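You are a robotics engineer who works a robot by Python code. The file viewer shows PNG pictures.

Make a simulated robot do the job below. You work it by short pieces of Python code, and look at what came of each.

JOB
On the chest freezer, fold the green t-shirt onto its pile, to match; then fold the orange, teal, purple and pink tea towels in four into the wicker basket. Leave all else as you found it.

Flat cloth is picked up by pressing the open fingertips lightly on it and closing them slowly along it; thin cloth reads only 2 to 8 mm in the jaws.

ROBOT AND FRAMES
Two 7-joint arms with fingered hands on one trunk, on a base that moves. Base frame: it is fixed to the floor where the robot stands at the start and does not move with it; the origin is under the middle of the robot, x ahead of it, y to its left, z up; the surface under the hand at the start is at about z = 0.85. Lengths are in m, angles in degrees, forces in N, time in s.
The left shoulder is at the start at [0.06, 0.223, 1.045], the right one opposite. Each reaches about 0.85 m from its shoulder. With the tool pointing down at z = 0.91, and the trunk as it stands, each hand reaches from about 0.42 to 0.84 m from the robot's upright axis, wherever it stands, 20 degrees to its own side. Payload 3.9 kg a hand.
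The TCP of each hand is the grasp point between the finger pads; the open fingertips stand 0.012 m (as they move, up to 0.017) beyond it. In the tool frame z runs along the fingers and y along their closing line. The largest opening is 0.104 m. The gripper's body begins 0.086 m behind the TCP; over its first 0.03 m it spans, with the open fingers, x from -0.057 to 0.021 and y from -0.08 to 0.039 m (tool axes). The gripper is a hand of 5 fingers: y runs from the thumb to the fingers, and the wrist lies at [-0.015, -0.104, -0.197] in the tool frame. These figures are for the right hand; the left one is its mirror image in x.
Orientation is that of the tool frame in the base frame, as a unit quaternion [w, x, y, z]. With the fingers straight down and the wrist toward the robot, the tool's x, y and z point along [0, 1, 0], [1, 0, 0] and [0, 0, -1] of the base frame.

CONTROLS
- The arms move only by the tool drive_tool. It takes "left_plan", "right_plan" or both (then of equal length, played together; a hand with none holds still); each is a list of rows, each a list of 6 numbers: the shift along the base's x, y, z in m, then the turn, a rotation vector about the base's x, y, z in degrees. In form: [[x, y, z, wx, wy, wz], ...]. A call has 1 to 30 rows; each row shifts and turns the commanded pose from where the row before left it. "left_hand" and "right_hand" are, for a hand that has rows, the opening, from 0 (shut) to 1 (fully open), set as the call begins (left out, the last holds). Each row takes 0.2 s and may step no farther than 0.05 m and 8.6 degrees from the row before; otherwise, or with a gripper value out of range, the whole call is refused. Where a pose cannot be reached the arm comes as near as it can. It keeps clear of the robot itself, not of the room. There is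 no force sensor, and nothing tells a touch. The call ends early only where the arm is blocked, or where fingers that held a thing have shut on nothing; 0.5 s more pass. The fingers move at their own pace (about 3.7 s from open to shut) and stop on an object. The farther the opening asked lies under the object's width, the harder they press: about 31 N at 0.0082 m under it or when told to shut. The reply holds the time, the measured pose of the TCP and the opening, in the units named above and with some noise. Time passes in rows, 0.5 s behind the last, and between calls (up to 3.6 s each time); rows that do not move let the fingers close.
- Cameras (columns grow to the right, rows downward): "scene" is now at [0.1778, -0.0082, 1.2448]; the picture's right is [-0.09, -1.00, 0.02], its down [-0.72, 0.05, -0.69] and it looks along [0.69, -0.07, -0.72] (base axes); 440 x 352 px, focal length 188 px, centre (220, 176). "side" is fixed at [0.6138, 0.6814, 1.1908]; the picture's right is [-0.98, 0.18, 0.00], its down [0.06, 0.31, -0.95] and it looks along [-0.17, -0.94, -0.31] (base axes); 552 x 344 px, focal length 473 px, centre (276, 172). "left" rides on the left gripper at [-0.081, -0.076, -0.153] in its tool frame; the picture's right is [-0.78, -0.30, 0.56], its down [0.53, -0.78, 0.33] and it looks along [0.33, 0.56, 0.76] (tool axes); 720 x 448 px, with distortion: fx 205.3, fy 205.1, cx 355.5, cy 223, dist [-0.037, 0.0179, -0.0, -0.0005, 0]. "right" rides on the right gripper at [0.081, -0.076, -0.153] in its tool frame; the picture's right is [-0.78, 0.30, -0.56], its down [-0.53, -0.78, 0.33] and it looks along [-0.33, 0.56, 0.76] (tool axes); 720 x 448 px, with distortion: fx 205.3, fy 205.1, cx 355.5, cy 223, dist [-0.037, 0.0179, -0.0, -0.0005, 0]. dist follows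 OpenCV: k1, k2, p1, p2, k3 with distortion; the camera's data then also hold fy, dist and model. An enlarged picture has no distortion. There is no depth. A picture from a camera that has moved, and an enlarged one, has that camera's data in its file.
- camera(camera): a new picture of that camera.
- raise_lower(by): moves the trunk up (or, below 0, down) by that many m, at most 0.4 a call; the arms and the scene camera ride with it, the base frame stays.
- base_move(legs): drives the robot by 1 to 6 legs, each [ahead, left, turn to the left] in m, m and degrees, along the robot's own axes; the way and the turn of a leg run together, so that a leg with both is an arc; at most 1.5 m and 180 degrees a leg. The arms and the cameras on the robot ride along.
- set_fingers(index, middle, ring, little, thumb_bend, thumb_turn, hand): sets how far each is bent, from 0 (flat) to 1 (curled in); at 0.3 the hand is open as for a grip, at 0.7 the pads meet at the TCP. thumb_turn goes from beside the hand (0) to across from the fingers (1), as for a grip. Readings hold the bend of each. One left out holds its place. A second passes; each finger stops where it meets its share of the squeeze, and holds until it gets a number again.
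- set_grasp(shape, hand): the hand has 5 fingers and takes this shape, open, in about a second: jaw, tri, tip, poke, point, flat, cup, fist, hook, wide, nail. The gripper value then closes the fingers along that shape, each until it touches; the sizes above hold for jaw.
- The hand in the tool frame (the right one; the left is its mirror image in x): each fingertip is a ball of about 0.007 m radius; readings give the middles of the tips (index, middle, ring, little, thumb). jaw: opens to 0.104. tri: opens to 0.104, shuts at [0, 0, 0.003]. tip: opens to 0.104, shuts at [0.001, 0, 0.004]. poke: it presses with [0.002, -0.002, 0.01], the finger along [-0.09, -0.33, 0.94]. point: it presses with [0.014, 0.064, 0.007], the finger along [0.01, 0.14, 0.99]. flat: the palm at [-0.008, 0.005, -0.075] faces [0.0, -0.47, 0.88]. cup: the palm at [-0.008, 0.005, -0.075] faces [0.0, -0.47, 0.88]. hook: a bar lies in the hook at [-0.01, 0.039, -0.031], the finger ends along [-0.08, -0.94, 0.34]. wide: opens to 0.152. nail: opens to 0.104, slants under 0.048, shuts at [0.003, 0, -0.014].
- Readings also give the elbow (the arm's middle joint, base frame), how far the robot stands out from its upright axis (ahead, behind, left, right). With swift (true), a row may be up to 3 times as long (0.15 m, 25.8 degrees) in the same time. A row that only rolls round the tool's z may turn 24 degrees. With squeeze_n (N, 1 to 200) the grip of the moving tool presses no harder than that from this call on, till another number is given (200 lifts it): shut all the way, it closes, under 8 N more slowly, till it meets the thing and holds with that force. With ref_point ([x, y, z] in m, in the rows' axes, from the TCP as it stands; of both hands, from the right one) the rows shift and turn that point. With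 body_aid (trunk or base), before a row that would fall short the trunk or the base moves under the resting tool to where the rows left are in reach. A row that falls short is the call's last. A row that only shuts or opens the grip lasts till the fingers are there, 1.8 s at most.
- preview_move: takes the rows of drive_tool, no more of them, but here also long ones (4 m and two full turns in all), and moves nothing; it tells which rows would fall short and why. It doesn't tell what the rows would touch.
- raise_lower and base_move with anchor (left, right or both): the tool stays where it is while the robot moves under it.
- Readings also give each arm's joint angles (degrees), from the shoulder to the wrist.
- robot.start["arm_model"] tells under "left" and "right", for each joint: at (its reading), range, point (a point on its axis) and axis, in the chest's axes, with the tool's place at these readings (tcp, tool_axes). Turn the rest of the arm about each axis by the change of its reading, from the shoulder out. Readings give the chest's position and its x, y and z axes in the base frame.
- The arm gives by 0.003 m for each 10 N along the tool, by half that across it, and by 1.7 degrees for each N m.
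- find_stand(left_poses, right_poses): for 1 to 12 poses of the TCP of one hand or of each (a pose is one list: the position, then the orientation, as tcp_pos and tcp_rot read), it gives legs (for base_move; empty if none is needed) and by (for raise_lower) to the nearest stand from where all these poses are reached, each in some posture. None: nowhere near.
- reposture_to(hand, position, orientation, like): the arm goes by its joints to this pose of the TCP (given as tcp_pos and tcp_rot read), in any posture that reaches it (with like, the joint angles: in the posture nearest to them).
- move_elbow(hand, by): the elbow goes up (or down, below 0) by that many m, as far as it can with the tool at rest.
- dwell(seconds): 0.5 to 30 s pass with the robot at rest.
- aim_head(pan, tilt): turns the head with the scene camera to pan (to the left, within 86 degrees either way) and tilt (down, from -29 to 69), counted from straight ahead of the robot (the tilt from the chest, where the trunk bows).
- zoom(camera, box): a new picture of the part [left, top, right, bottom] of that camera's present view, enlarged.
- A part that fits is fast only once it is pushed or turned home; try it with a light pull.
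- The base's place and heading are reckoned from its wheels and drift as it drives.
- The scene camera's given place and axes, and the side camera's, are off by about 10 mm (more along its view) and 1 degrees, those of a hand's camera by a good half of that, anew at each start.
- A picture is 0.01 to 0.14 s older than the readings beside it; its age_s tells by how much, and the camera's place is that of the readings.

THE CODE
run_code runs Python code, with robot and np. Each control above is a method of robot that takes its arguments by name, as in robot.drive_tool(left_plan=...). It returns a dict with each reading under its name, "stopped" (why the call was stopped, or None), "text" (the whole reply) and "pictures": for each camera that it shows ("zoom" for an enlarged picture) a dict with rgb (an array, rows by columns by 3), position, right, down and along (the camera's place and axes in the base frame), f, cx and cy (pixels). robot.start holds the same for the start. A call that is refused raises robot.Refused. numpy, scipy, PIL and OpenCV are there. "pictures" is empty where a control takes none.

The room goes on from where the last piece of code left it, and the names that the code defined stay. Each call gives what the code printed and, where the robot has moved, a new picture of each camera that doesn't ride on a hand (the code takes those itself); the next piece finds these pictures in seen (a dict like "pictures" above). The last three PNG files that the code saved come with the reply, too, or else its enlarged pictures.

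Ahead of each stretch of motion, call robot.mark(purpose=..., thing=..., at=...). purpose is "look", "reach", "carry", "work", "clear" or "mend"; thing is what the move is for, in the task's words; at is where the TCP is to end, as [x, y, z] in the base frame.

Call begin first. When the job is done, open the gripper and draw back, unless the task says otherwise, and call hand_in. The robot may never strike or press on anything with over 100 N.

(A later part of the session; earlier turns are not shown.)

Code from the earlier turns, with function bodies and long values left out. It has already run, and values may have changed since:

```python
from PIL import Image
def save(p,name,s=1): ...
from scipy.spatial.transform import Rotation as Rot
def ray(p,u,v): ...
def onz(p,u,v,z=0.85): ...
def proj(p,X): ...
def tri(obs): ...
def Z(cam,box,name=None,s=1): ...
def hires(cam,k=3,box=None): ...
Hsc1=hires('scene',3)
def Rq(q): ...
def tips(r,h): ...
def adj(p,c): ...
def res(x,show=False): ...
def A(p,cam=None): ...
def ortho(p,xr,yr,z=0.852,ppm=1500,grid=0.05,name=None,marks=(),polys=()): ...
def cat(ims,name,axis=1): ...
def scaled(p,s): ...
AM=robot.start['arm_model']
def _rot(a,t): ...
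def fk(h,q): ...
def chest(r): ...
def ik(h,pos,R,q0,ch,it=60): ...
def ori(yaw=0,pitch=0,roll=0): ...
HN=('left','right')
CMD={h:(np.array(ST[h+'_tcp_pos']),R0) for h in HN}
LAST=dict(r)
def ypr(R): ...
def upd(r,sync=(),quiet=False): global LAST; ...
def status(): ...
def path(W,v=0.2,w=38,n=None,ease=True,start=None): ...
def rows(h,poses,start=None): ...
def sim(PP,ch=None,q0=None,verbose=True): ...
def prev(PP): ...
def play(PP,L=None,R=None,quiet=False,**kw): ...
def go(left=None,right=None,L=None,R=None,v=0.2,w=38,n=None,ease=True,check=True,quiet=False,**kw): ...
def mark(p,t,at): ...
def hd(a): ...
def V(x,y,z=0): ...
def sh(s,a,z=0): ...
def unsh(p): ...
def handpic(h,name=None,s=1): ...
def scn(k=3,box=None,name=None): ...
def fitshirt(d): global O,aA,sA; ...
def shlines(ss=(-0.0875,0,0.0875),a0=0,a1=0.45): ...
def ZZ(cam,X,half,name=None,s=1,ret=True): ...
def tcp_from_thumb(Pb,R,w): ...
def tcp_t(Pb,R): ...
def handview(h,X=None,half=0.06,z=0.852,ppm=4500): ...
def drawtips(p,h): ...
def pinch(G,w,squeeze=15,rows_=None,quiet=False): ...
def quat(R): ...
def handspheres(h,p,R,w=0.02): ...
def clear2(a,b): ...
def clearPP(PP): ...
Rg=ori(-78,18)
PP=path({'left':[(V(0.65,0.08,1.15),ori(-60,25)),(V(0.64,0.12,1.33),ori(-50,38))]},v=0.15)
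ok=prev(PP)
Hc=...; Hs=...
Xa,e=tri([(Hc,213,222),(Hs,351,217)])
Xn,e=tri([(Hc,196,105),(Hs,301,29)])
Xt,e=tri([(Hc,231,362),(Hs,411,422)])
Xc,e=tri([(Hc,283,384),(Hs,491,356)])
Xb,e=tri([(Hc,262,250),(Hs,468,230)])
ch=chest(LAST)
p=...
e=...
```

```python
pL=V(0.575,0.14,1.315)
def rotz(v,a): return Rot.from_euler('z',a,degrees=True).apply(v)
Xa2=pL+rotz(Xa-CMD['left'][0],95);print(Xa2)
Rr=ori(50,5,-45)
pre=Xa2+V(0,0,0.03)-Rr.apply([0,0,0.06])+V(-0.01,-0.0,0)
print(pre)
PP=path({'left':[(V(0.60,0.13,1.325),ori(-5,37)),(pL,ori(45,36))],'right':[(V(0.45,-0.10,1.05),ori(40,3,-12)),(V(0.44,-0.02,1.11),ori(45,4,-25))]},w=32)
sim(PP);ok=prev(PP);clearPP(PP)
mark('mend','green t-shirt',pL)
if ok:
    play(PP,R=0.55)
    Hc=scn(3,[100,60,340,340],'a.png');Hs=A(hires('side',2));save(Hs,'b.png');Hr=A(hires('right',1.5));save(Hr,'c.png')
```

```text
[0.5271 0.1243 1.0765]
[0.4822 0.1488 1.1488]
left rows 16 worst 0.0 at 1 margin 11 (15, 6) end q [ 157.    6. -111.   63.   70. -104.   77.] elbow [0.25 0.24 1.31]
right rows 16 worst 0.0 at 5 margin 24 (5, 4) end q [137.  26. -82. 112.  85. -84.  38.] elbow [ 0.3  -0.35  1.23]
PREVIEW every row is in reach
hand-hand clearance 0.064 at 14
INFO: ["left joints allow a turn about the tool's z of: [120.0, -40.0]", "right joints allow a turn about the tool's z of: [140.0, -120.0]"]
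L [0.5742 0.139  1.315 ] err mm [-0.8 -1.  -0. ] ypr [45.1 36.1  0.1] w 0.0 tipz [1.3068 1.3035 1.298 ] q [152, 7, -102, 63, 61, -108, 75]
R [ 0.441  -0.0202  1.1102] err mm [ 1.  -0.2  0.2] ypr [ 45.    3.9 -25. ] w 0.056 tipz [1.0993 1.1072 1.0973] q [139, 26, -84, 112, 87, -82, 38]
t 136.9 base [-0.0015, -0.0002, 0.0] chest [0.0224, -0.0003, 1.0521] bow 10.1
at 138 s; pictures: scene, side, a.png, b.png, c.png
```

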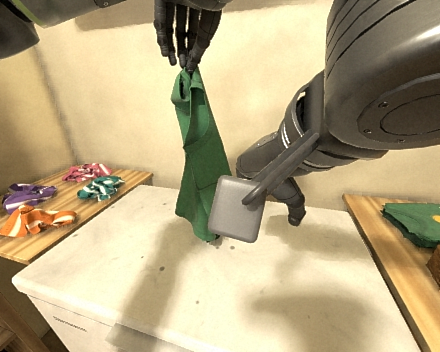

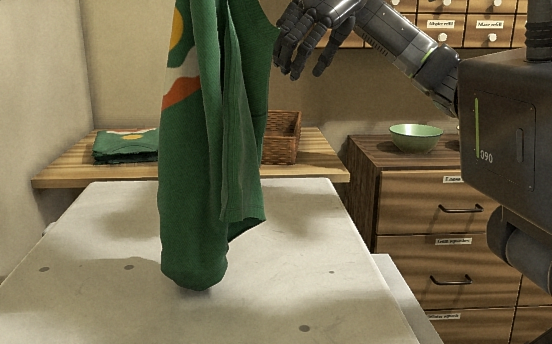

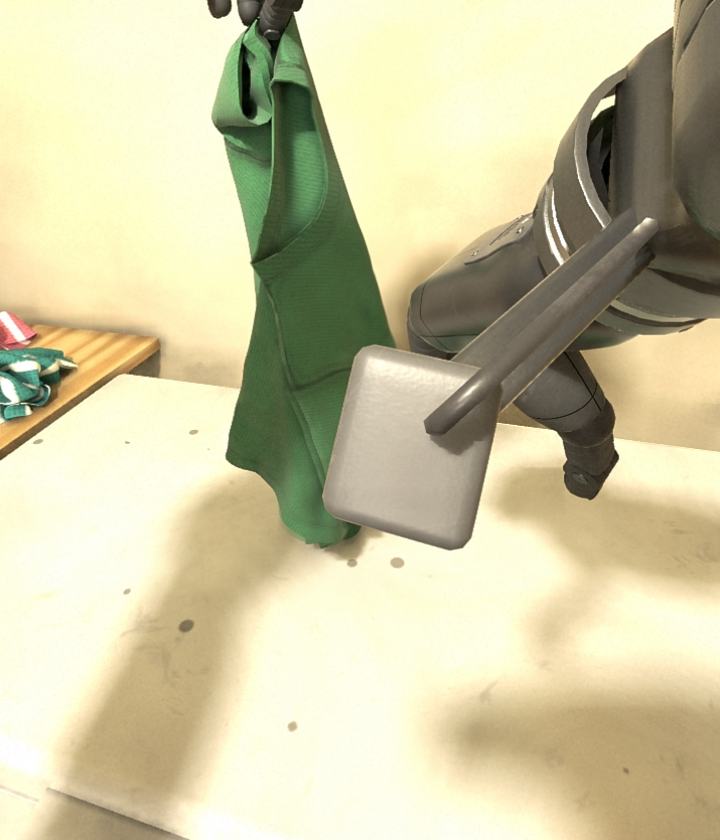

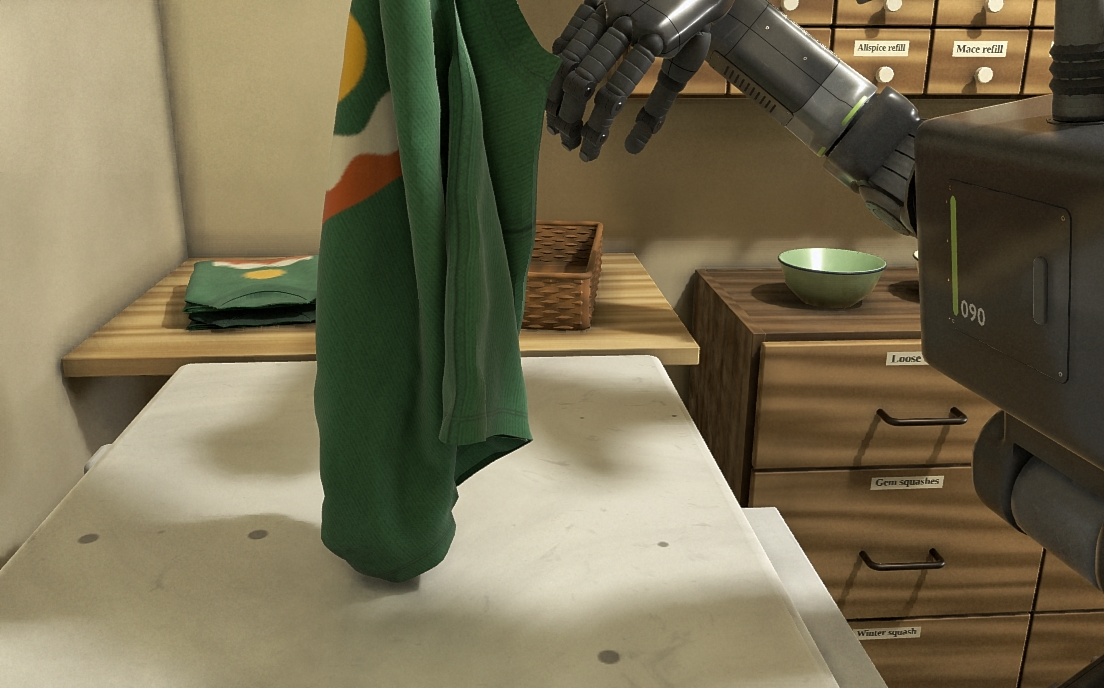

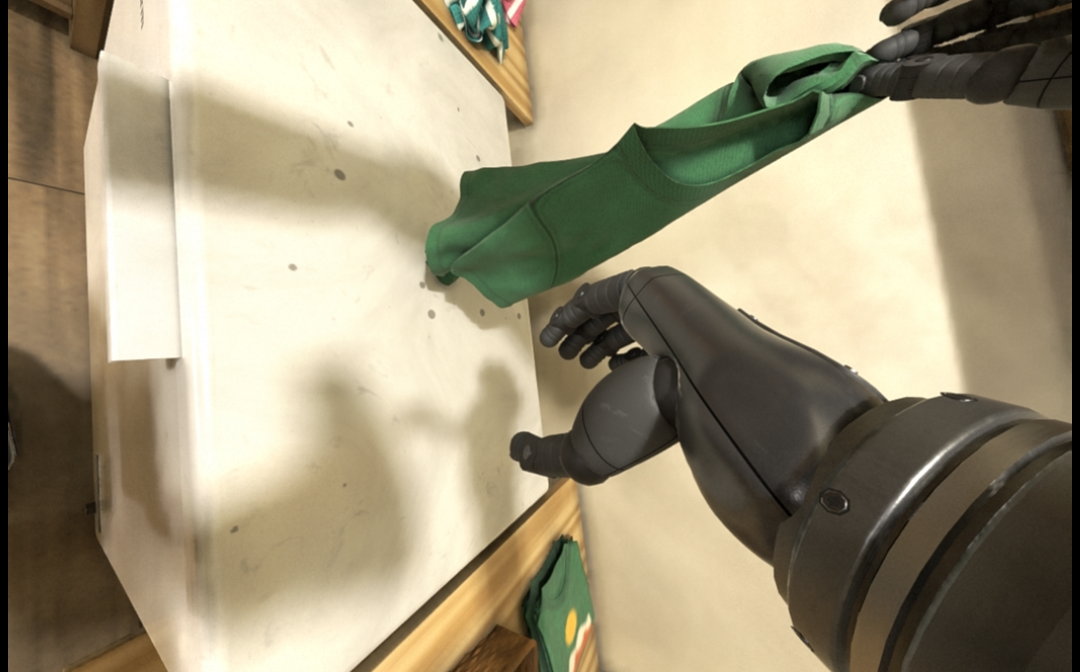

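```python
Xa,e=tri([(Hc,292,390),(Hr,527,205)]);print('armhole',Xa,e)
Xn,e=tri([(Hc,252,265),(Hr,634,125),(Hs,558,58)]);print('neck',Xn,e)
Xt,e=tri([(Hr,451,272),(Hs,531,441)]);print('tip',Xt,e)
Xm,e=tri([(Hc,320,377),(Hr,547,225)]);print('seam in',Xm,e)
Xk,e=tri([(Hc,330,190),(Hr,690,184)]);print('collar front',Xk,e)
Xg=Xa+(Xn-Xa)*0.2
din=(Xm-Xa)*[1,1,0];din/=np.linalg.norm(din);hin=np.degrees(np.arctan2(din[1],din[0]));print(hin)
```

```text
armhole [0.5294 0.126  1.0734] [[-0.3, 0.4], [0.4, 0.2]]
neck [0.5143 0.1409 1.1724] [[-3.1, -2.9], [-1.8, 4.4], [1.2, 0.3]]
tip [0.5351 0.101  0.9408] [[-14.5, -4.2], [-18.7, -16.8]]
seam in [0.5116 0.0984 1.097 ] [[1.7, -1.1], [-1.2, -1.1]]
collar front [0.5779 0.1071 1.2023] [[-6.4, 3.1], [3.4, 4.9]]
-122.95885523176352
at 138 s; pictures: none, as the robot has not moved
```

```python
din=hd(-35);Rr=ori(55,0,-45)
gR=Xg+din*0.014+V(0,0,0.002)
mark('mend','green t-shirt',gR)
PP=path({'right':[(V(0.445,0.11,1.11),ori(52,2,-38)),(gR-din*0.055+V(0,0,0.008),Rr),(gR,Rr)]},v=0.12)
sim(PP);ok=prev(PP);c=clearPP(PP)
if ok and c>0.02:
    play(PP,R=0.38)
    _=handpic('right','a.png',1.4);_=ZZ('side',gR,0.08,'b.png',1.6);_=ZZ('left',gR,0.1,'c.png',1.2)
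```

```text
right rows 12 worst 0.0 at 11 margin 16 (8, 2) end q [131.  -2. -89.  83.  67. -80.  19.] elbow [ 0.34 -0.19  1.22]
PREVIEW every row is in reach
hand-hand clearance 0.063 at 0
INFO: ["right joints allow a turn about the tool's z of: [60.0, -60.0]"]
L [0.5736 0.1401 1.3152] err mm [-1.4  0.1  0.2] ypr [44.9 36.2  0.1] w 0.0 tipz [1.307  1.3037 1.2982] q [152, 7, -102, 63, 61, -108, 75]
R [0.5381 0.121  1.0951] err mm [ 0.2  0.1 -0.1] ypr [ 54.9  -0.2 -45.1] w 0.0389 tipz [1.0804 1.0922 1.0858] q [134, -2, -92, 83, 70, -77, 21]
t 141.1 base [-0.0015, -0.0002, 0.0] chest [0.0228, 0.0006, 1.0515] bow 10.1
at 142 s; pictures: scene, side, a.png, b.png, c.png
```

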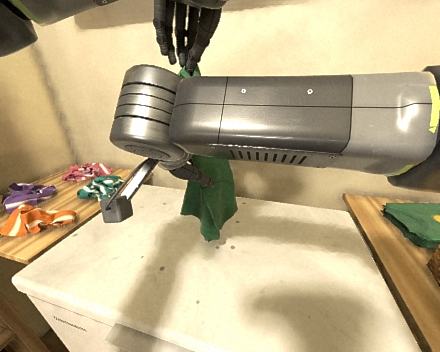

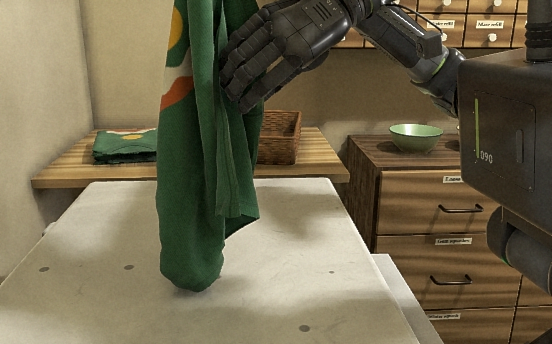

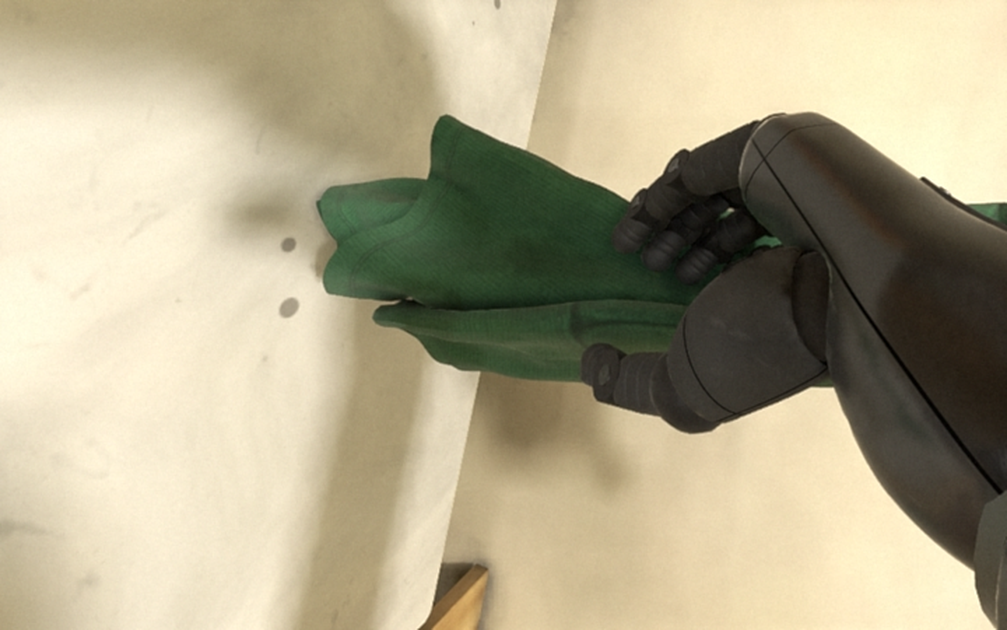

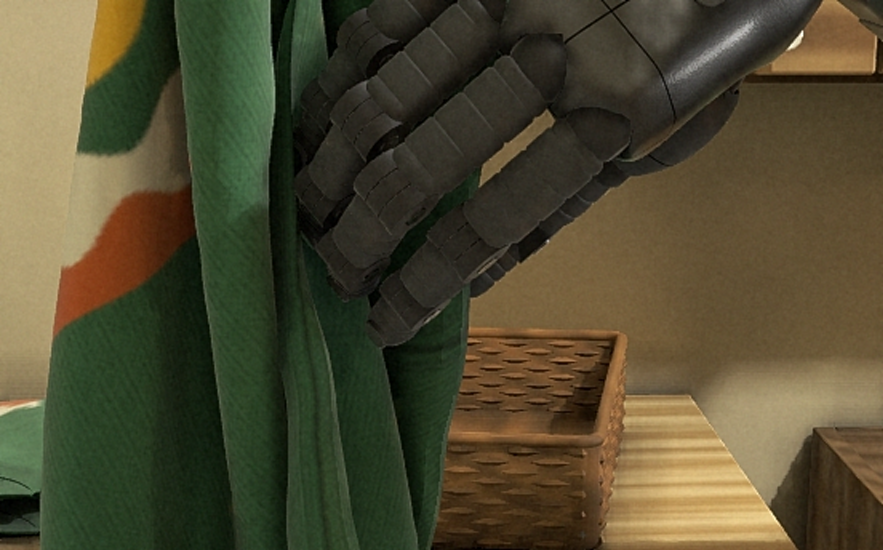

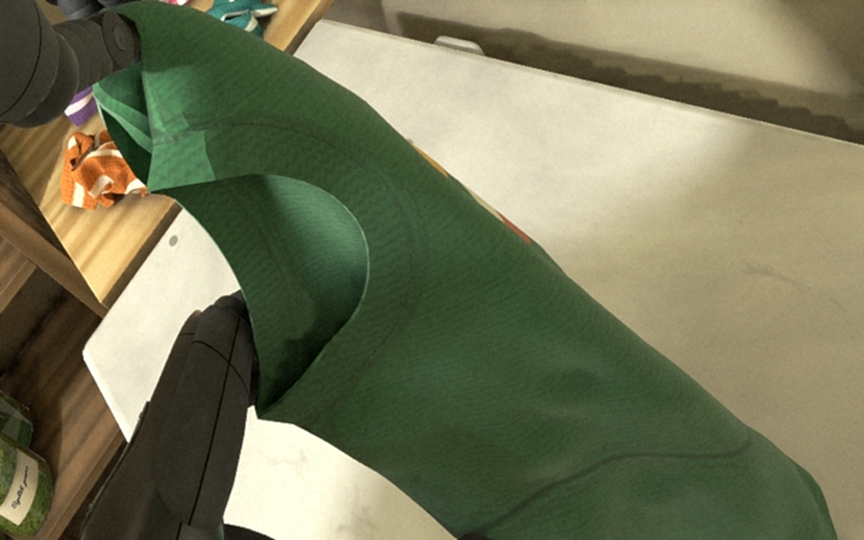

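```python
pinch({'right':din*0.008-hd(55)*0.003},0.04,squeeze=25)
print(np.array(LAST['right_fingertips'])[[0,1,4]])
tL=V(0.695,0.25,1.30);tR=V(0.465,0.275,1.30)
PP=path({'left':[(V(0.62,0.16,1.32),ori(10,37)),(V(0.665,0.20,1.315),ori(-20,38)),(tL,ori(-40,40))],
         'right':[(V(0.50,0.16,1.15),ori(55,10,-35)),(V(0.465,0.215,1.23),ori(55,24,-20)),(tR,ori(55,35,-8))]},v=0.13,w=34)
print(np.round([np.linalg.norm(a[0]-b[0]) for a,b in zip(PP['left'],PP['right'])],3))
sim(PP);ok=prev(PP);c=clearPP(PP)
```

```text
INFO: ["right joints allow a turn about the tool's z of: [60.0, -70.0]"]
L [0.5737 0.1402 1.3152] err mm [-1.3  0.2  0.2] ypr [44.9 36.1  0.1] w 0.0 tipz [1.307  1.3037 1.2982] q [152, 7, -102, 63, 61, -108, 75]
R [0.5429 0.1143 1.0953] err mm [0.2 0.4 0.1] ypr [ 54.9  -0.2 -45.1] w 0.0 tipz [1.0811 1.0935 1.0863] q [134, -1, -92, 84, 70, -77, 20]
t 145.2 base [-0.0015, -0.0002, 0.0] chest [0.0228, 0.0006, 1.0514] bow 10.1
[[ 0.0059  0.0033  0.0042]
 [-0.0109  0.003   0.0036]
 [-0.0008 -0.0073  0.0036]]
[0.222 0.219 0.216 0.212 0.21  0.208 0.208 0.21  0.213 0.217 0.218 0.22  0.223 0.228 0.231]
left rows 15 worst 0.0 at 3 margin 12 (0, 6) end q [123.  27. -41.  32.  91. -72. -31.] elbow [0.33 0.36 1.18]
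right rows 15 worst 0.0 at 1 margin 13 (14, 2) end q [142. -10. -73.  59.  82. -55.  33.] elbow [ 0.29 -0.15  1.26]
PREVIEW every row is in reach
hand-hand clearance 0.004 at 13
at 146 s; pictures: scene, side
```

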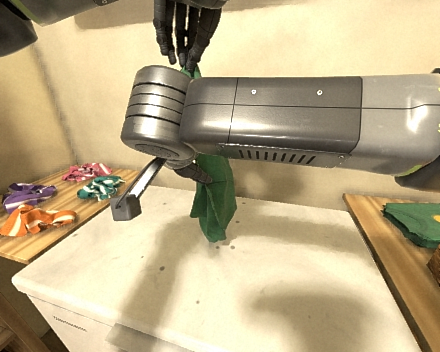

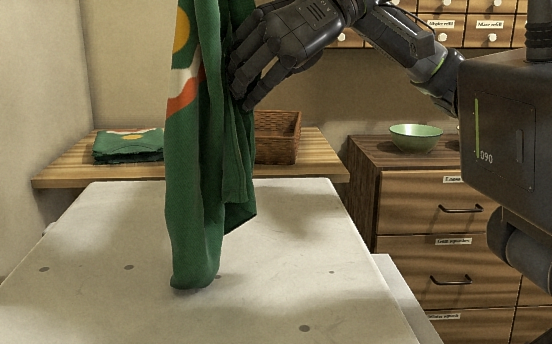

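```python
def wristdist(h,p,R,ch):
    cp,cR=ch;s=cp+cR@AM[h]['pt'][1]
    wv=AM[h]['R0'].T@(AM[h]['pt'][5]-np.array(AM[h]['tcp']))
    return np.linalg.norm(p+R.apply(wv)-s)
def armspheres(h,P):
    # shoulder(1), elbow(3), wrist(5)
    L=[]
    for t in np.linspace(0.3,1,4): L.append(np.r_[P[1]*(1-t)+P[3]*t,0.055])
    for t in np.linspace(0.2,1,5): L.append(np.r_[P[3]*(1-t)+P[5]*t,0.048])
    return np.array(L)
def fullclear(poses,Ps):
    S_={}
    for h in HN:
        c,r_=handspheres(h,*poses[h]);S_[h]=np.r_[np.c_[c,r_],armspheres(h,Ps[h])]
    a,b=S_['left'],S_['right']
    return (np.linalg.norm(a[:,None,:3]-b[None,:,:3],axis=2)-a[:,None,3]-b[None,:,3]).min()
def simc(PP,ch=None,q0=None,verbose=True):
    ch=ch or chest(LAST);q={h:(q0 or {}).get(h,LAST[h+'_joint angles']) for h in HN};n=len(next(iter(PP.values())))
    C=[];E={h:[] for h in HN};M={h:[] for h in HN};D={h:[] for h in HN};low={h:[] for h in HN}
    for i in range(n):
        poses={h:PP[h][i] if h in PP else CMD[h] for h in HN};Ps={}
        for h in HN:
            q[h],e,a,Ps[h]=ik(h,*poses[h],q[h],ch,it=22);E[h].append(e+a*.002)
            mg=np.minimum(q[h]-np.array(AM[h]['range'])[:,0],np.array(AM[h]['range'])[:,1]-q[h]);M[h].append((round(mg.min()),int(mg.argmin())+1,i));D[h].append(wristdist(h,*poses[h],ch))
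        C.append(fullclear(poses,Ps))
    if verbose:
        print('rows',n,'clear',round(min(C),3),'at',int(np.argmin(C)),*[f"| {h[0]} err {max(E[h]):.3f}@{int(np.argmax(E[h]))} margin{min(M[h])} wd {max(D[h]):.3f}" for h in PP])
    return min(C),max(max(E[h]) for h in HN),q
ch=chest(LAST)
for yy in (0.25,0.20):
  tL=V(0.70,yy,1.285);tR=V(0.475,yy+0.024,1.285)
  for a in [(-40,40,0),(-55,35,0),(-55,35,-20),(-55,35,20),(-70,20,-30),(-70,20,30)]:
    for b in [(55,35,-8),(70,35,0),(70,20,0)]:
        poses={'left':(tL,ori(*a)),'right':(tR,ori(*b))};Ps={};es=[]
        for h,q0 in (('left',[123,27,-41,32,91,-72,-31]),('right',[142,-10,-73,59,82,-55,33])):
            q,e,an,Ps[h]=ik(h,*poses[h],q0,ch,30);es.append(round(wristdist(h,*poses[h],ch),3));es.append(round(e,3))
        print(yy,a,b,es,round(fullclear(poses,Ps),3))
```

```text
0.25 (-40, 40, 0) (55, 35, -8) [np.float64(0.613), np.float64(0.0), np.float64(0.564), np.float64(0.0)] 0.004
0.25 (-40, 40, 0) (70, 35, 0) [np.float64(0.613), np.float64(0.0), np.float64(0.583), np.float64(0.0)] -0.003
0.25 (-40, 40, 0) (70, 20, 0) [np.float64(0.613), np.float64(0.0), np.float64(0.635), np.float64(0.033)] -0.009
0.25 (-55, 35, 0) (55, 35, -8) [np.float64(0.667), np.float64(0.118), np.float64(0.564), np.float64(0.0)] -0.008
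0.25 (-55, 35, 0) (70, 35, 0) [np.float64(0.667), np.float64(0.118), np.float64(0.583), np.float64(0.0)] -0.003
0.25 (-55, 35, 0) (70, 20, 0) [np.float64(0.667), np.float64(0.118), np.float64(0.635), np.float64(0.033)] -0.01
0.25 (-55, 35, -20) (55, 35, -8) [np.float64(0.719), np.float64(0.229), np.float64(0.564), np.float64(0.0)] -0.027
0.25 (-55, 35, -20) (70, 35, 0) [np.float64(0.719), np.float64(0.229), np.float64(0.583), np.float64(0.0)] -0.01
0.25 (-55, 35, -20) (70, 20, 0) [np.float64(0.719), np.float64(0.229), np.float64(0.635), np.float64(0.033)] -0.017
0.25 (-55, 35, 20) (55, 35, -8) [np.float64(0.61), np.float64(0.0), np.float64(0.564), np.float64(0.0)] -0.008
0.25 (-55, 35, 20) (70, 35, 0) [np.float64(0.61), np.float64(0.0), np.float64(0.583), np.float64(0.0)] -0.018
0.25 (-55, 35, 20) (70, 20, 0) [np.float64(0.61), np.float64(0.0), np.float64(0.635), np.float64(0.033)] -0.027
0.25 (-70, 20, -30) (55, 35, -8) [np.float64(0.807), np.float64(0.383), np.float64(0.564), np.float64(0.0)] 0.081
0.25 (-70, 20, -30) (70, 35, 0) [np.float64(0.807), np.float64(0.383), np.float64(0.583), np.float64(0.0)] 0.066
0.25 (-70, 20, -30) (70, 20, 0) [np.float64(0.807), np.float64(0.383), np.float64(0.635), np.float64(0.033)] 0.083
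0.25 (-70, 20, 30) (55, 35, -8) [np.float64(0.644), np.float64(0.054), np.float64(0.564), np.float64(0.0)] -0.018
0.25 (-70, 20, 30) (70, 35, 0) [np.float64(0.644), np.float64(0.054), np.float64(0.583), np.float64(0.0)] -0.015
0.25 (-70, 20, 30) (70, 20, 0) [np.float64(0.644), np.float64(0.054), np.float64(0.635), np.float64(0.033)] -0.021
0.2 (-40, 40, 0) (55, 35, -8) [np.float64(0.601), np.float64(0.0), np.float64(0.535), np.float64(0.0)] 0.004
0.2 (-40, 40, 0) (70, 35, 0) [np.float64(0.601), np.float64(0.0), np.float64(0.559), np.float64(0.0)] -0.003
0.2 (-40, 40, 0) (70, 20, 0) [np.float64(0.601), np.float64(0.0), np.float64(0.61), np.float64(0.0)] -0.009
0.2 (-55, 35, 0) (55, 35, -8) [np.float64(0.654), np.float64(0.085), np.float64(0.535), np.float64(0.0)] 0.008
0.2 (-55, 35, 0) (70, 35, 0) [np.float64(0.654), np.float64(0.085), np.float64(0.559), np.float64(0.0)] 0.013
0.2 (-55, 35, 0) (70, 20, 0) [np.float64(0.654), np.float64(0.085), np.float64(0.61), np.float64(0.0)] 0.002
0.2 (-55, 35, -20) (55, 35, -8) [np.float64(0.705), np.float64(0.199), np.float64(0.535), np.float64(0.0)] -0.01
0.2 (-55, 35, -20) (70, 35, 0) [np.float64(0.705), np.float64(0.199), np.float64(0.559), np.float64(0.0)] 0.005
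0.2 (-55, 35, -20) (70, 20, 0) [np.float64(0.705), np.float64(0.199), np.float64(0.61), np.float64(0.0)] -0.008
0.2 (-55, 35, 20) (55, 35, -8) [np.float64(0.599), np.float64(0.0), np.float64(0.535), np.float64(0.0)] -0.008
0.2 (-55, 35, 20) (70, 35, 0) [np.float64(0.599), np.float64(0.0), np.float64(0.559), np.float64(0.0)] -0.018
0.2 (-55, 35, 20) (70, 20, 0) [np.float64(0.599), np.float64(0.0), np.float64(0.61), np.float64(0.0)] -0.027
0.2 (-70, 20, -30) (55, 35, -8) [np.float64(0.795), np.float64(0.37), np.float64(0.535), np.float64(0.0)] 0.054
0.2 (-70, 20, -30) (70, 35, 0) [np.float64(0.795), np.float64(0.37), np.float64(0.559), np.float64(0.0)] 0.048
0.2 (-70, 20, -30) (70, 20, 0) [np.float64(0.795), np.float64(0.37), np.float64(0.61), np.float64(0.0)] 0.058
0.2 (-70, 20, 30) (55, 35, -8) [np.float64(0.634), np.float64(0.02), np.float64(0.535), np.float64(0.0)] -0.0
0.2 (-70, 20, 30) (70, 35, 0) [np.float64(0.634), np.float64(0.02), np.float64(0.559), np.float64(0.0)] -0.0
0.2 (-70, 20, 30) (70, 20, 0) [np.float64(0.634), np.float64(0.02), np.float64(0.61), np.float64(0.0)] -0.011
at 146 s; pictures: none, as the robot has not moved
```

```python
def chest_at(x,y,psi,ch0=None,b0=None):
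    ch0=ch0 or chest(LAST);b0=b0 or LAST['robot x, y, heading']
    Rz=Rot.from_euler('z',psi-b0[2],degrees=True).as_matrix()
    return Rz@(ch0[0]-V(b0[0],b0[1]))+V(x,y),Rz@ch0[1]
for base in [(0.03,0.20,-6),(0.04,0.22,-20),(0.04,0.28,-20),(0.04,0.25,-30)]:
    ch=chest_at(*base);print(base)
    for tL,tR,a,b in [(V(0.715,0.27,1.285),V(0.49,0.294,1.285),(-55,38,0),(50,35,0)),(V(0.715,0.27,1.285),V(0.49,0.294,1.285),(-45,40,0),(35,35,0)),(V(0.69,0.05,1.07),V(0.465,0.074,1.07),(-60,25,0),(50,15,0)),(V(0.67,-0.16,0.875),V(0.445,-0.136,0.875),(-65,15,0),(50,10,0))]:
        poses={'left':(tL,ori(*a)),'right':(tR,ori(*b))};Ps={};es=[]
        for h,q0 in (('left',[115,35,-50,60,91,-72,-31]),('right',[120,20,-73,80,82,-65,33])):
            q,e,an,Ps[h]=ik(h,*poses[h],q0,ch,40);es.append(float(round(wristdist(h,*poses[h],ch),3)));es.append(float(round(e,3)))
        print('   ',es,round(fullclear(poses,Ps),3),Ps['left'][3].round(2))
print('rack foot line',onz(A(Hsc1),618,753,0),onz(A(Hsc1),430,870,0.0))
save(hires('right',1.5),'a.png');save(hires('left',1.5),'b.png')
```

```text
(0.03, 0.2, -6)
    [0.597, 0.0, 0.486, 0.0] 0.049 [0.41 0.5  1.15]
    [0.566, 0.0, 0.476, 0.0] 0.022 [0.41 0.53 1.14]
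    [0.562, 0.0, 0.364, 0.0] 0.058 [0.44 0.42 1.07]
    [0.664, 0.06, 0.374, 0.0] 0.065 [0.39 0.24 1.04]
(0.04, 0.22, -20)
    [0.549, 0.0, 0.511, 0.0] 0.049 [0.46 0.54 1.13]
    [0.519, 0.0, 0.497, 0.0] 0.022 [0.46 0.56 1.12]
    [0.507, 0.0, 0.406, 0.0] 0.058 [0.5  0.45 1.06]
    [0.615, 0.0, 0.422, 0.0] 0.065 [0.45 0.24 1.03]
(0.04, 0.28, -20)
    [0.548, 0.0, 0.497, 0.0] 0.049 [0.47 0.57 1.13]
    [0.52, 0.0, 0.479, 0.0] 0.022 [0.47 0.58 1.13]
    [0.534, 0.0, 0.416, 0.0] 0.058 [0.5  0.46 1.07]
    [0.658, 0.061, 0.458, 0.0] 0.065 [0.4  0.23 1.04]
(0.04, 0.25, -30)
    [0.524, 0.0, 0.53, 0.0] 0.049 [0.49 0.55 1.12]
    [0.495, 0.0, 0.512, 0.0] 0.022 [0.49 0.56 1.11]
    [0.483, 0.0, 0.446, 0.0] 0.058 [0.53 0.46 1.05]
    [0.596, 0.0, 0.475, 0.0] 0.065 [0.49 0.26 1.  ]
rack foot line [0.439  0.8289 0.    ] [-0.0206  0.9004  0.    ]
at 146 s; pictures: a.png, b.png
```

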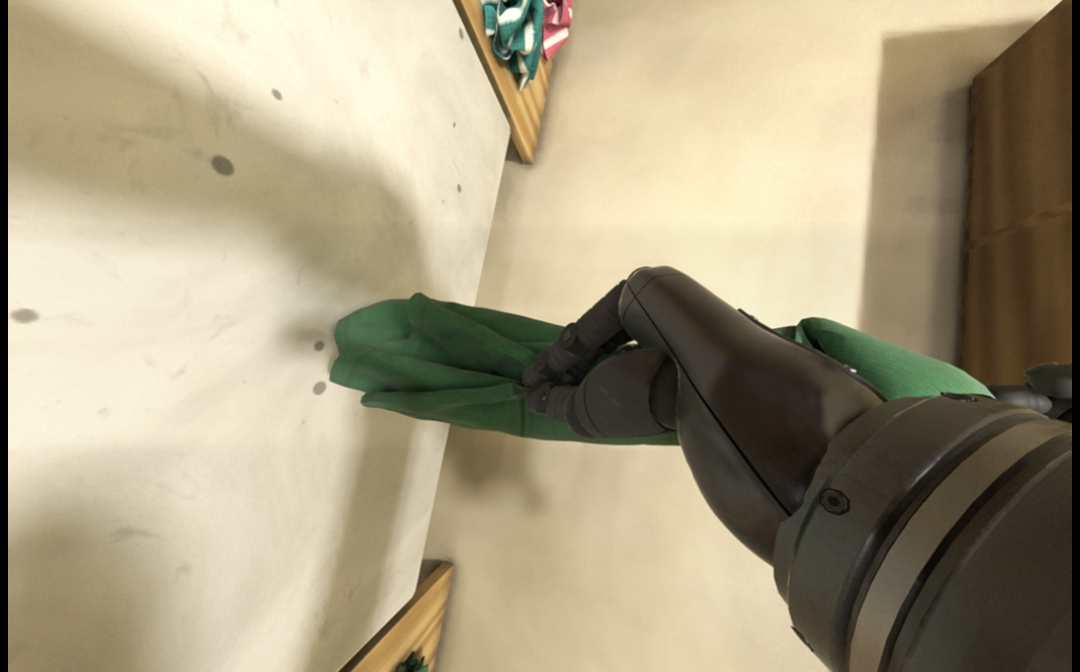

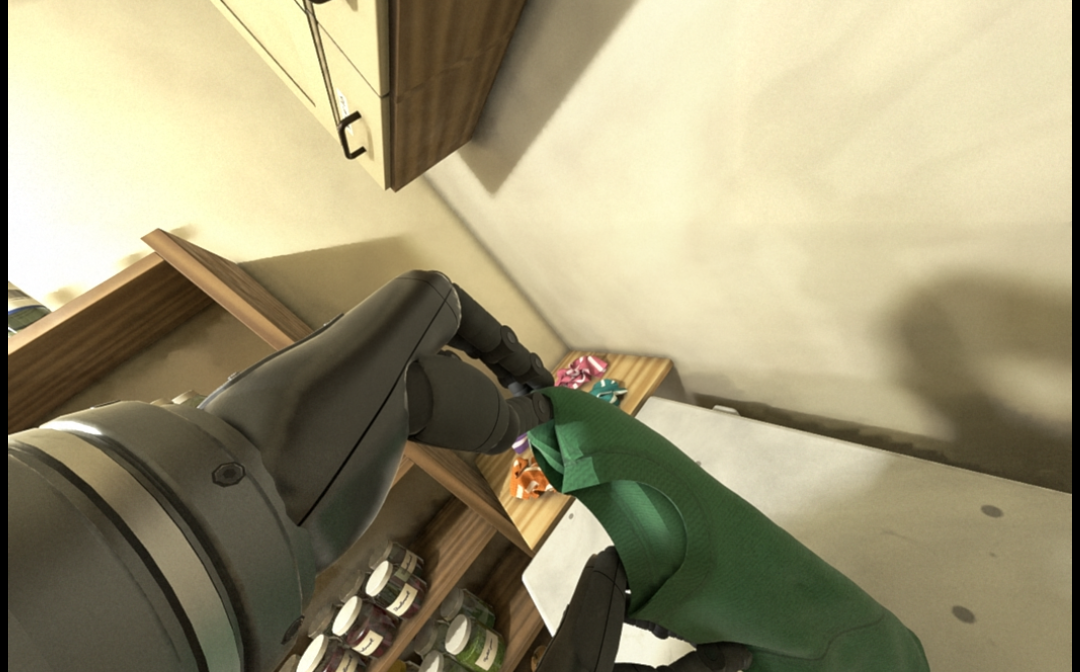

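```python
Hl=A(hires('left',1.5));Hr=A(hires('right',1.5))
U_=hd(-6.1);V_=hd(83.9)
def room(p): return np.array([p@U_,p@V_,p[2]])
def onplane(p,u,v,n,c):
    d=ray(p,u,v);o=p['position'];return o+d*(c-o@n)/(d@n)
print('wall u',room(V(1.031,0.535,0)),room(V(0.952,-0.37,0)))
b=onplane(Hl,472,140,U_,0.975);print('back corner',room(b));print('front corner',room(onz(Hl,392,190,b[2])),room(onz(Hl,388,0,b[2])))
print(room(onplane(Hr,972,78,U_,0.975)), tri([(Hl,472,140),(Hr,972,78)]))
print('rack top corner',room(onplane(Hl,143,238,V_,0.87)),room(onplane(Hl,160,229,V_,0.87)))
```

```text
wall u [0.9683 0.6415 0.    ] [ 0.9859 -0.2667  0.    ]
back corner [0.975  0.7655 1.6065]
front corner [0.7337 0.7365 1.6065] [0.7249 0.3339 1.6065]
[0.975  0.7828 1.6074] (array([1.0712, 0.6868, 1.6171]), [[-1.0, -0.1], [-2.5, 1.4]])
rack top corner [0.346  0.87   1.8145] [0.3762 0.87   1.8135]
at 146 s; pictures: 635_zoom.png, 636_zoom.png, 637_zoom.png
```

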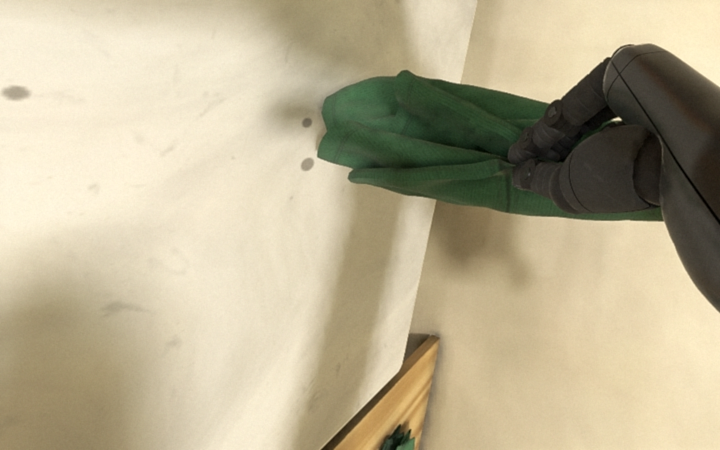

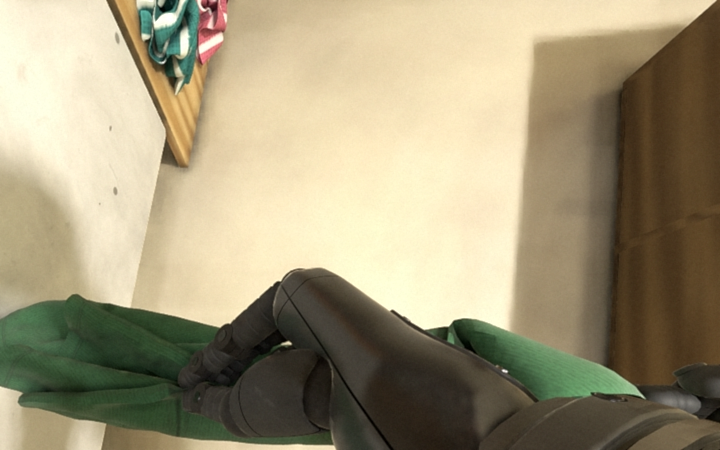

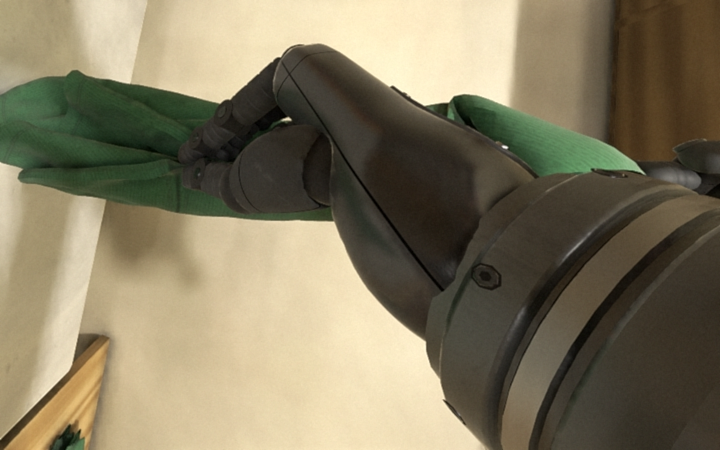

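```python
def leg_to(x,y,psi,frm=None):
    b=frm if frm is not None else LAST['robot x, y, heading'];t=psi-b[2]
    D=rotz(V(x-b[0],y-b[1]),-b[2]-t/2);k=1 if abs(t)<1e-3 else np.radians(t/2)/np.sin(np.radians(t/2))
    return [float(D[0]*k),float(D[1]*k),float(t)]
def base_to(*targets,**kw):
    legs=[];frm=None
    for t in targets: legs.append(leg_to(*t,frm=frm));frm=t
    r=robot.base_move(legs=legs,**kw);return upd(r,sync=HN)
def nopic(): Image.new('RGB',(8,8)).save('z.png')
tL=V(0.735,0.335,1.285);tR=V(0.512,0.359,1.285)
mark('mend','green t-shirt',tL)
base_to((0.045,0.19,-14))
pL,RL=CMD['left'];pR,RR=CMD['right']
PP=path({'left':[(V(0.685,0.225,1.32),ori(-5,37)),(V(0.72,0.28,1.305),ori(-35,38)),(tL,ori(-52,38))],
         'right':[(V(0.565,0.23,1.15),ori(44,10,-35)),(V(0.52,0.295,1.225),ori(46,22,-20)),(tR,ori(48,32,-5))]},v=0.13,w=34)
print(np.round([np.linalg.norm(a[0]-b[0]) for a,b in zip(PP['left'],PP['right'])],3))
c,e,_=simc(PP);ok=prev(PP)
if ok and c>0.02:
    play(PP)
    Hs=A(hires('side',2));save(Hs,'b.png');Hc=scn(2,None,'a.png');save(hires('right',1.5),'c.png')
```

```text
L [0.6371 0.194  1.3148] err mm [0. 0. 0.] ypr [31.2 36.  -0.1] w 0.0 tipz [1.3066 1.3046 1.2978] q [152, 7, -102, 63, 61, -108, 75]
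R [0.6008 0.1759 1.0949] err mm [0. 0. 0.] ypr [ 41.1  -0.3 -45.1] w 0.0 tipz [1.0799 1.0932 1.086 ] q [134, -1, -92, 84, 70, -77, 20]
t 147.8 base [0.046, 0.1924, -13.5] chest [0.0684, 0.1894, 1.0514] bow 10.2
[0.223 0.22  0.216 0.213 0.21  0.208 0.208 0.208 0.211 0.214 0.216 0.217 0.22  0.223 0.224]
rows 15 clear -0.0 at 1 | l err 0.000@13 margin(12, 6, 0) wd 0.580 | r err 0.000@2 margin(16, 2, 14) wd 0.545
PREVIEW every row is in reach
at 148 s; pictures: scene, side
```

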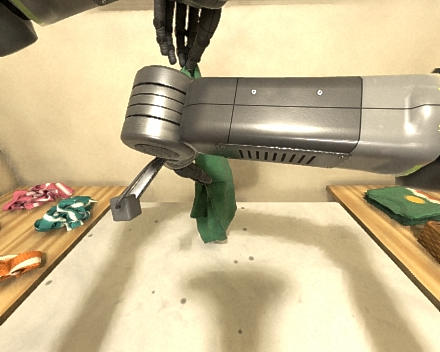

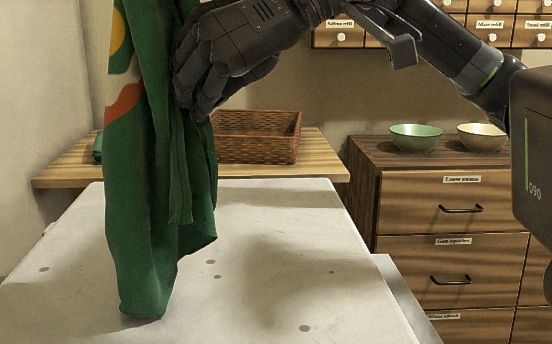

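```python
def simc(PP,ch=None,q0=None,verbose=True,prof=False):
    ch=ch or chest(LAST);q={h:(q0 or {}).get(h,LAST[h+'_joint angles']) for h in HN};n=len(next(iter(PP.values())))
    C=[];E={h:[] for h in HN};M={h:[] for h in HN};D={h:[] for h in HN}
    for i in range(n):
        poses={h:PP[h][i] if h in PP else CMD[h] for h in HN};Ps={}
        for h in HN:
            q[h],e,a,Ps[h]=ik(h,*poses[h],q[h],ch,it=22);E[h].append(e+a*.002)
            mg=np.minimum(q[h]-np.array(AM[h]['range'])[:,0],np.array(AM[h]['range'])[:,1]-q[h]);M[h].append((round(mg.min()),int(mg.argmin())+1,i));D[h].append(wristdist(h,*poses[h],ch))
        C.append(fullclear(poses,Ps))
    if verbose:
        print('rows',n,'clear',round(min(C),3),'at',int(np.argmin(C)),*[f"| {h[0]} err {max(E[h]):.3f}@{int(np.argmax(E[h]))} margin{min(M[h])} wd {max(D[h]):.3f}" for h in PP])
    if prof: print(np.round(C,3))
    return min(C),max(max(E[h]) for h in HN),q
PP=path({'left':[(V(0.67,0.22,1.315),ori(-10,37)),(V(0.715,0.275,1.30),ori(-45,38)),(tL,ori(-54,38))],
         'right':[(V(0.605,0.20,1.105),ori(42,2,-43)),(V(0.545,0.275,1.165),ori(44,14,-28)),(tR,ori(48,32,-5))]},v=0.14,w=36)
print(np.round([np.linalg.norm(a[0]-b[0]) for a,b in zip(PP['left'],PP['right'])],3))
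c,e,_=simc(PP,prof=True);ok=prev(PP)
if ok and c>0.0:
    play(PP)
    Hs=A(hires('side',2));save(Hs,'b.png');Hc=scn(2,None,'a.png');save(hires('right',1.5),'c.png')
```

```text
[0.224 0.224 0.223 0.223 0.222 0.221 0.219 0.216 0.215 0.216 0.217 0.216 0.216 0.217 0.219 0.222 0.224]
rows 17 clear 0.003 at 0 | l err 0.000@0 margin(12, 6, 0) wd 0.585 | r err 0.000@11 margin(16, 2, 16) wd 0.545
[0.003 0.006 0.014 0.021 0.029 0.042 0.065 0.071 0.075 0.078 0.079 0.071 0.064 0.063 0.056 0.045 0.043]
PREVIEW every row is in reach
INFO: ["left joints allow a turn about the tool's z of: [20.0, -120.0]", "right joints allow a turn about the tool's z of: [50.0, -50.0]"]
L [0.7339 0.3331 1.2858] err mm [-1.1 -1.9  0.8] ypr [-53.9  38.1  -0. ] w 0.0 tipz [1.2782 1.2757 1.2686] q [129, 46, -69, 52, 115, -67, -25]
R [0.5108 0.3572 1.286 ] err mm [-1.2 -1.8  1. ] ypr [47.9 32.  -5. ] w 0.0 tipz [1.2765 1.2792 1.272 ] q [149, -4, -82, 69, 101, -47, 31]
t 154.1 base [0.0461, 0.1924, -13.5] chest [0.0683, 0.1902, 1.051] bow 10.2
at 157 s; pictures: scene, side, b.png, a.png, c.png
```

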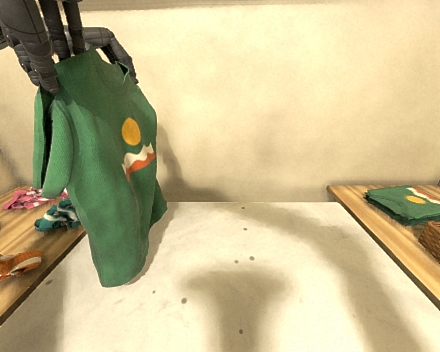

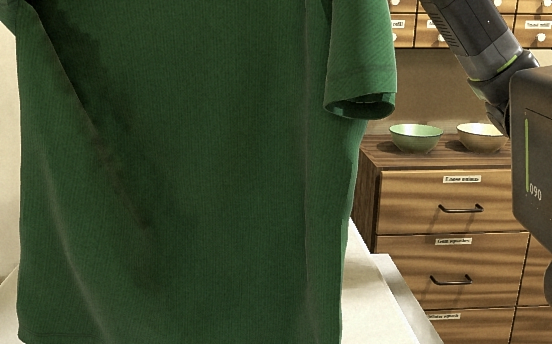

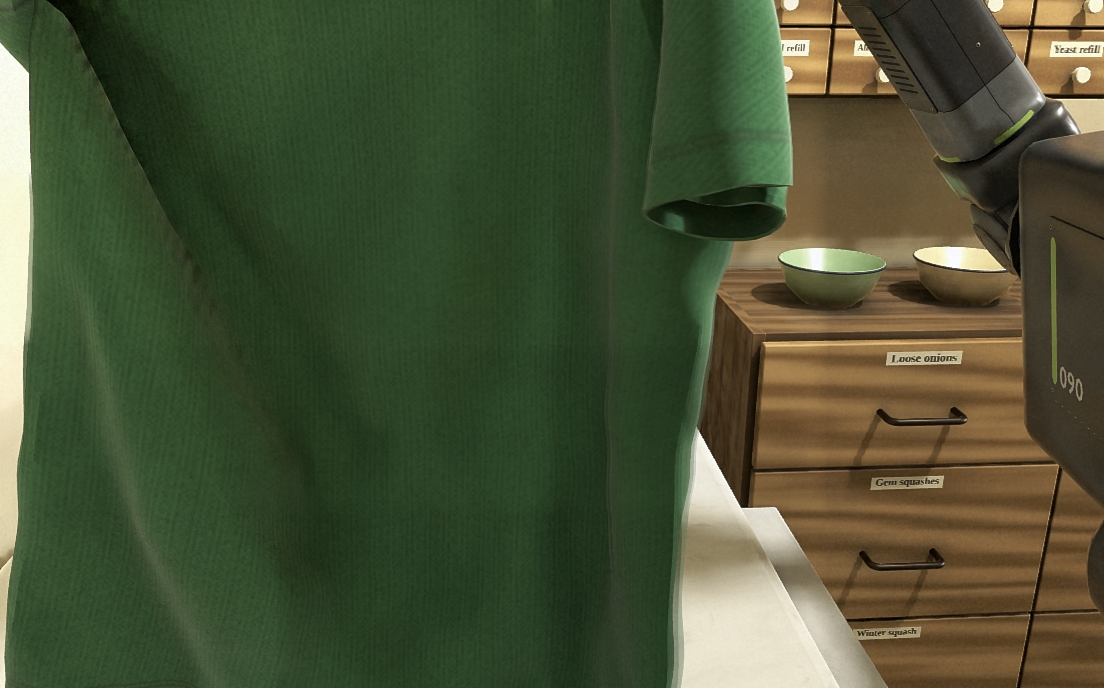

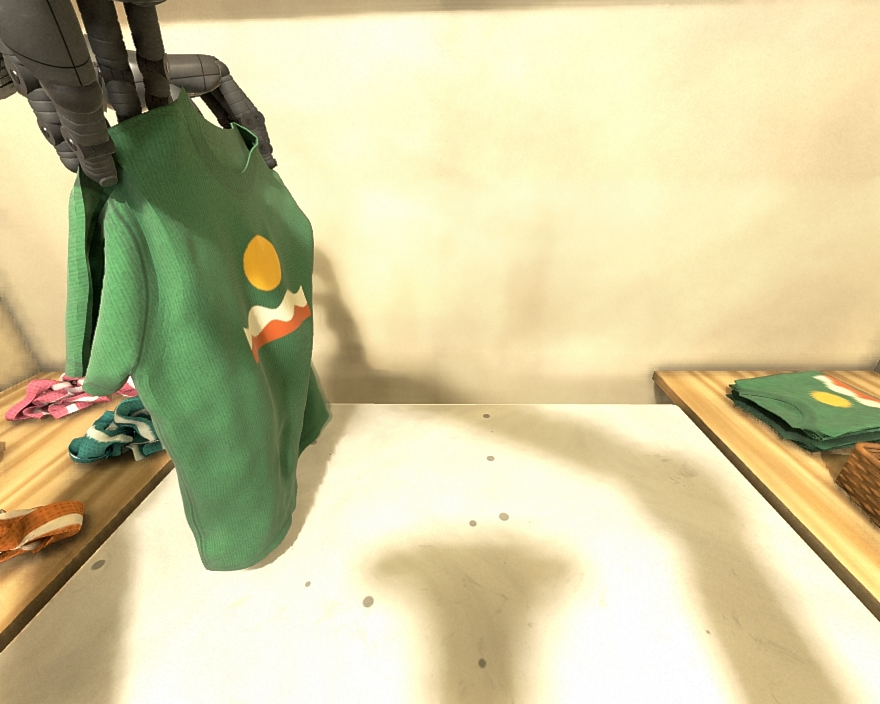

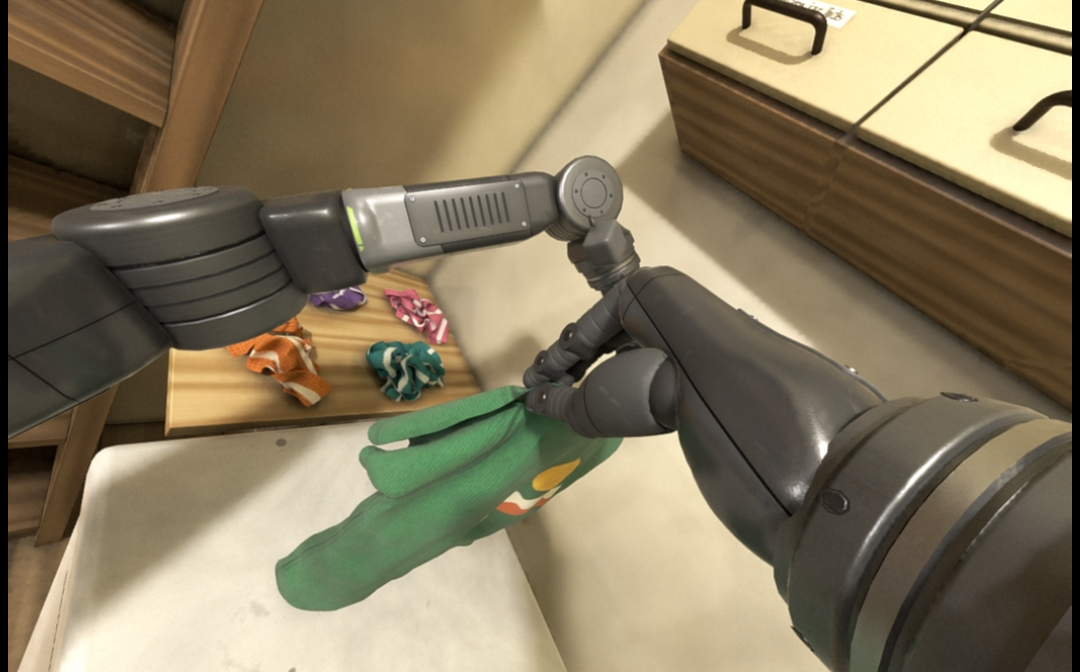

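```python
def along(p,d,z): q=p-V_*d;q=q.copy();q[2]=z;return q
prof=[(0.03,1.262,(-55,37),(48,32,-4)),(0.10,1.20,(-56,35),(48,32,-2)),(0.26,1.04,(-58,28),(50,30,0)),(0.40,0.905,(-60,20),(52,28,0)),(0.445,0.878,(-60,18),(52,26,0))]
PP=path({'left':[(along(tL,d,z),ori(*a)) for d,z,a,b in prof],'right':[(along(tR,d,z),ori(*b)) for d,z,a,b in prof]},v=0.17)
c,e,_=simc(PP);ok=prev(PP)
mark('mend','green t-shirt',PP['left'][-1][0])
if ok and c>0.015:
    upd(robot.aim_head(pan=5,tilt=42),quiet=True)
    play(PP)
    Hs=A(hires('side',2));save(Hs,'b.png');Hc=scn(3,[20,30,400,270],'a.png')
```

```text
rows 19 clear 0.044 at 0 | l err 0.000@7 margin(23, 2, 18) wd 0.585 | r err 0.000@1 margin(21, 2, 0) wd 0.531
PREVIEW every row is in reach
INFO: ["left joints allow a turn about the tool's z of: [0.0, 0.0]", "right joints allow a turn about the tool's z of: [10.0, -170.0]"]
L [ 0.6877 -0.1102  0.8792] err mm [-0.  -2.7  1.2] ypr [-60.1  18.1   0. ] w 0.0 tipz [0.8697 0.868  0.8646] q [100, 1, -93, 52, 84, -33, 9]
R [ 0.4636 -0.0851  0.8788] err mm [-1.1 -1.6  0.8] ypr [51.8 26.3 -0.1] w 0.0 tipz [0.8695 0.8706 0.8651] q [94, 73, -90, 116, 128, -31, -48]
t 163.3 base [0.0461, 0.1924, -13.5] chest [0.0674, 0.1861, 1.052] bow 10.1
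at 164 s; pictures: scene, side, b.png, a.png
```

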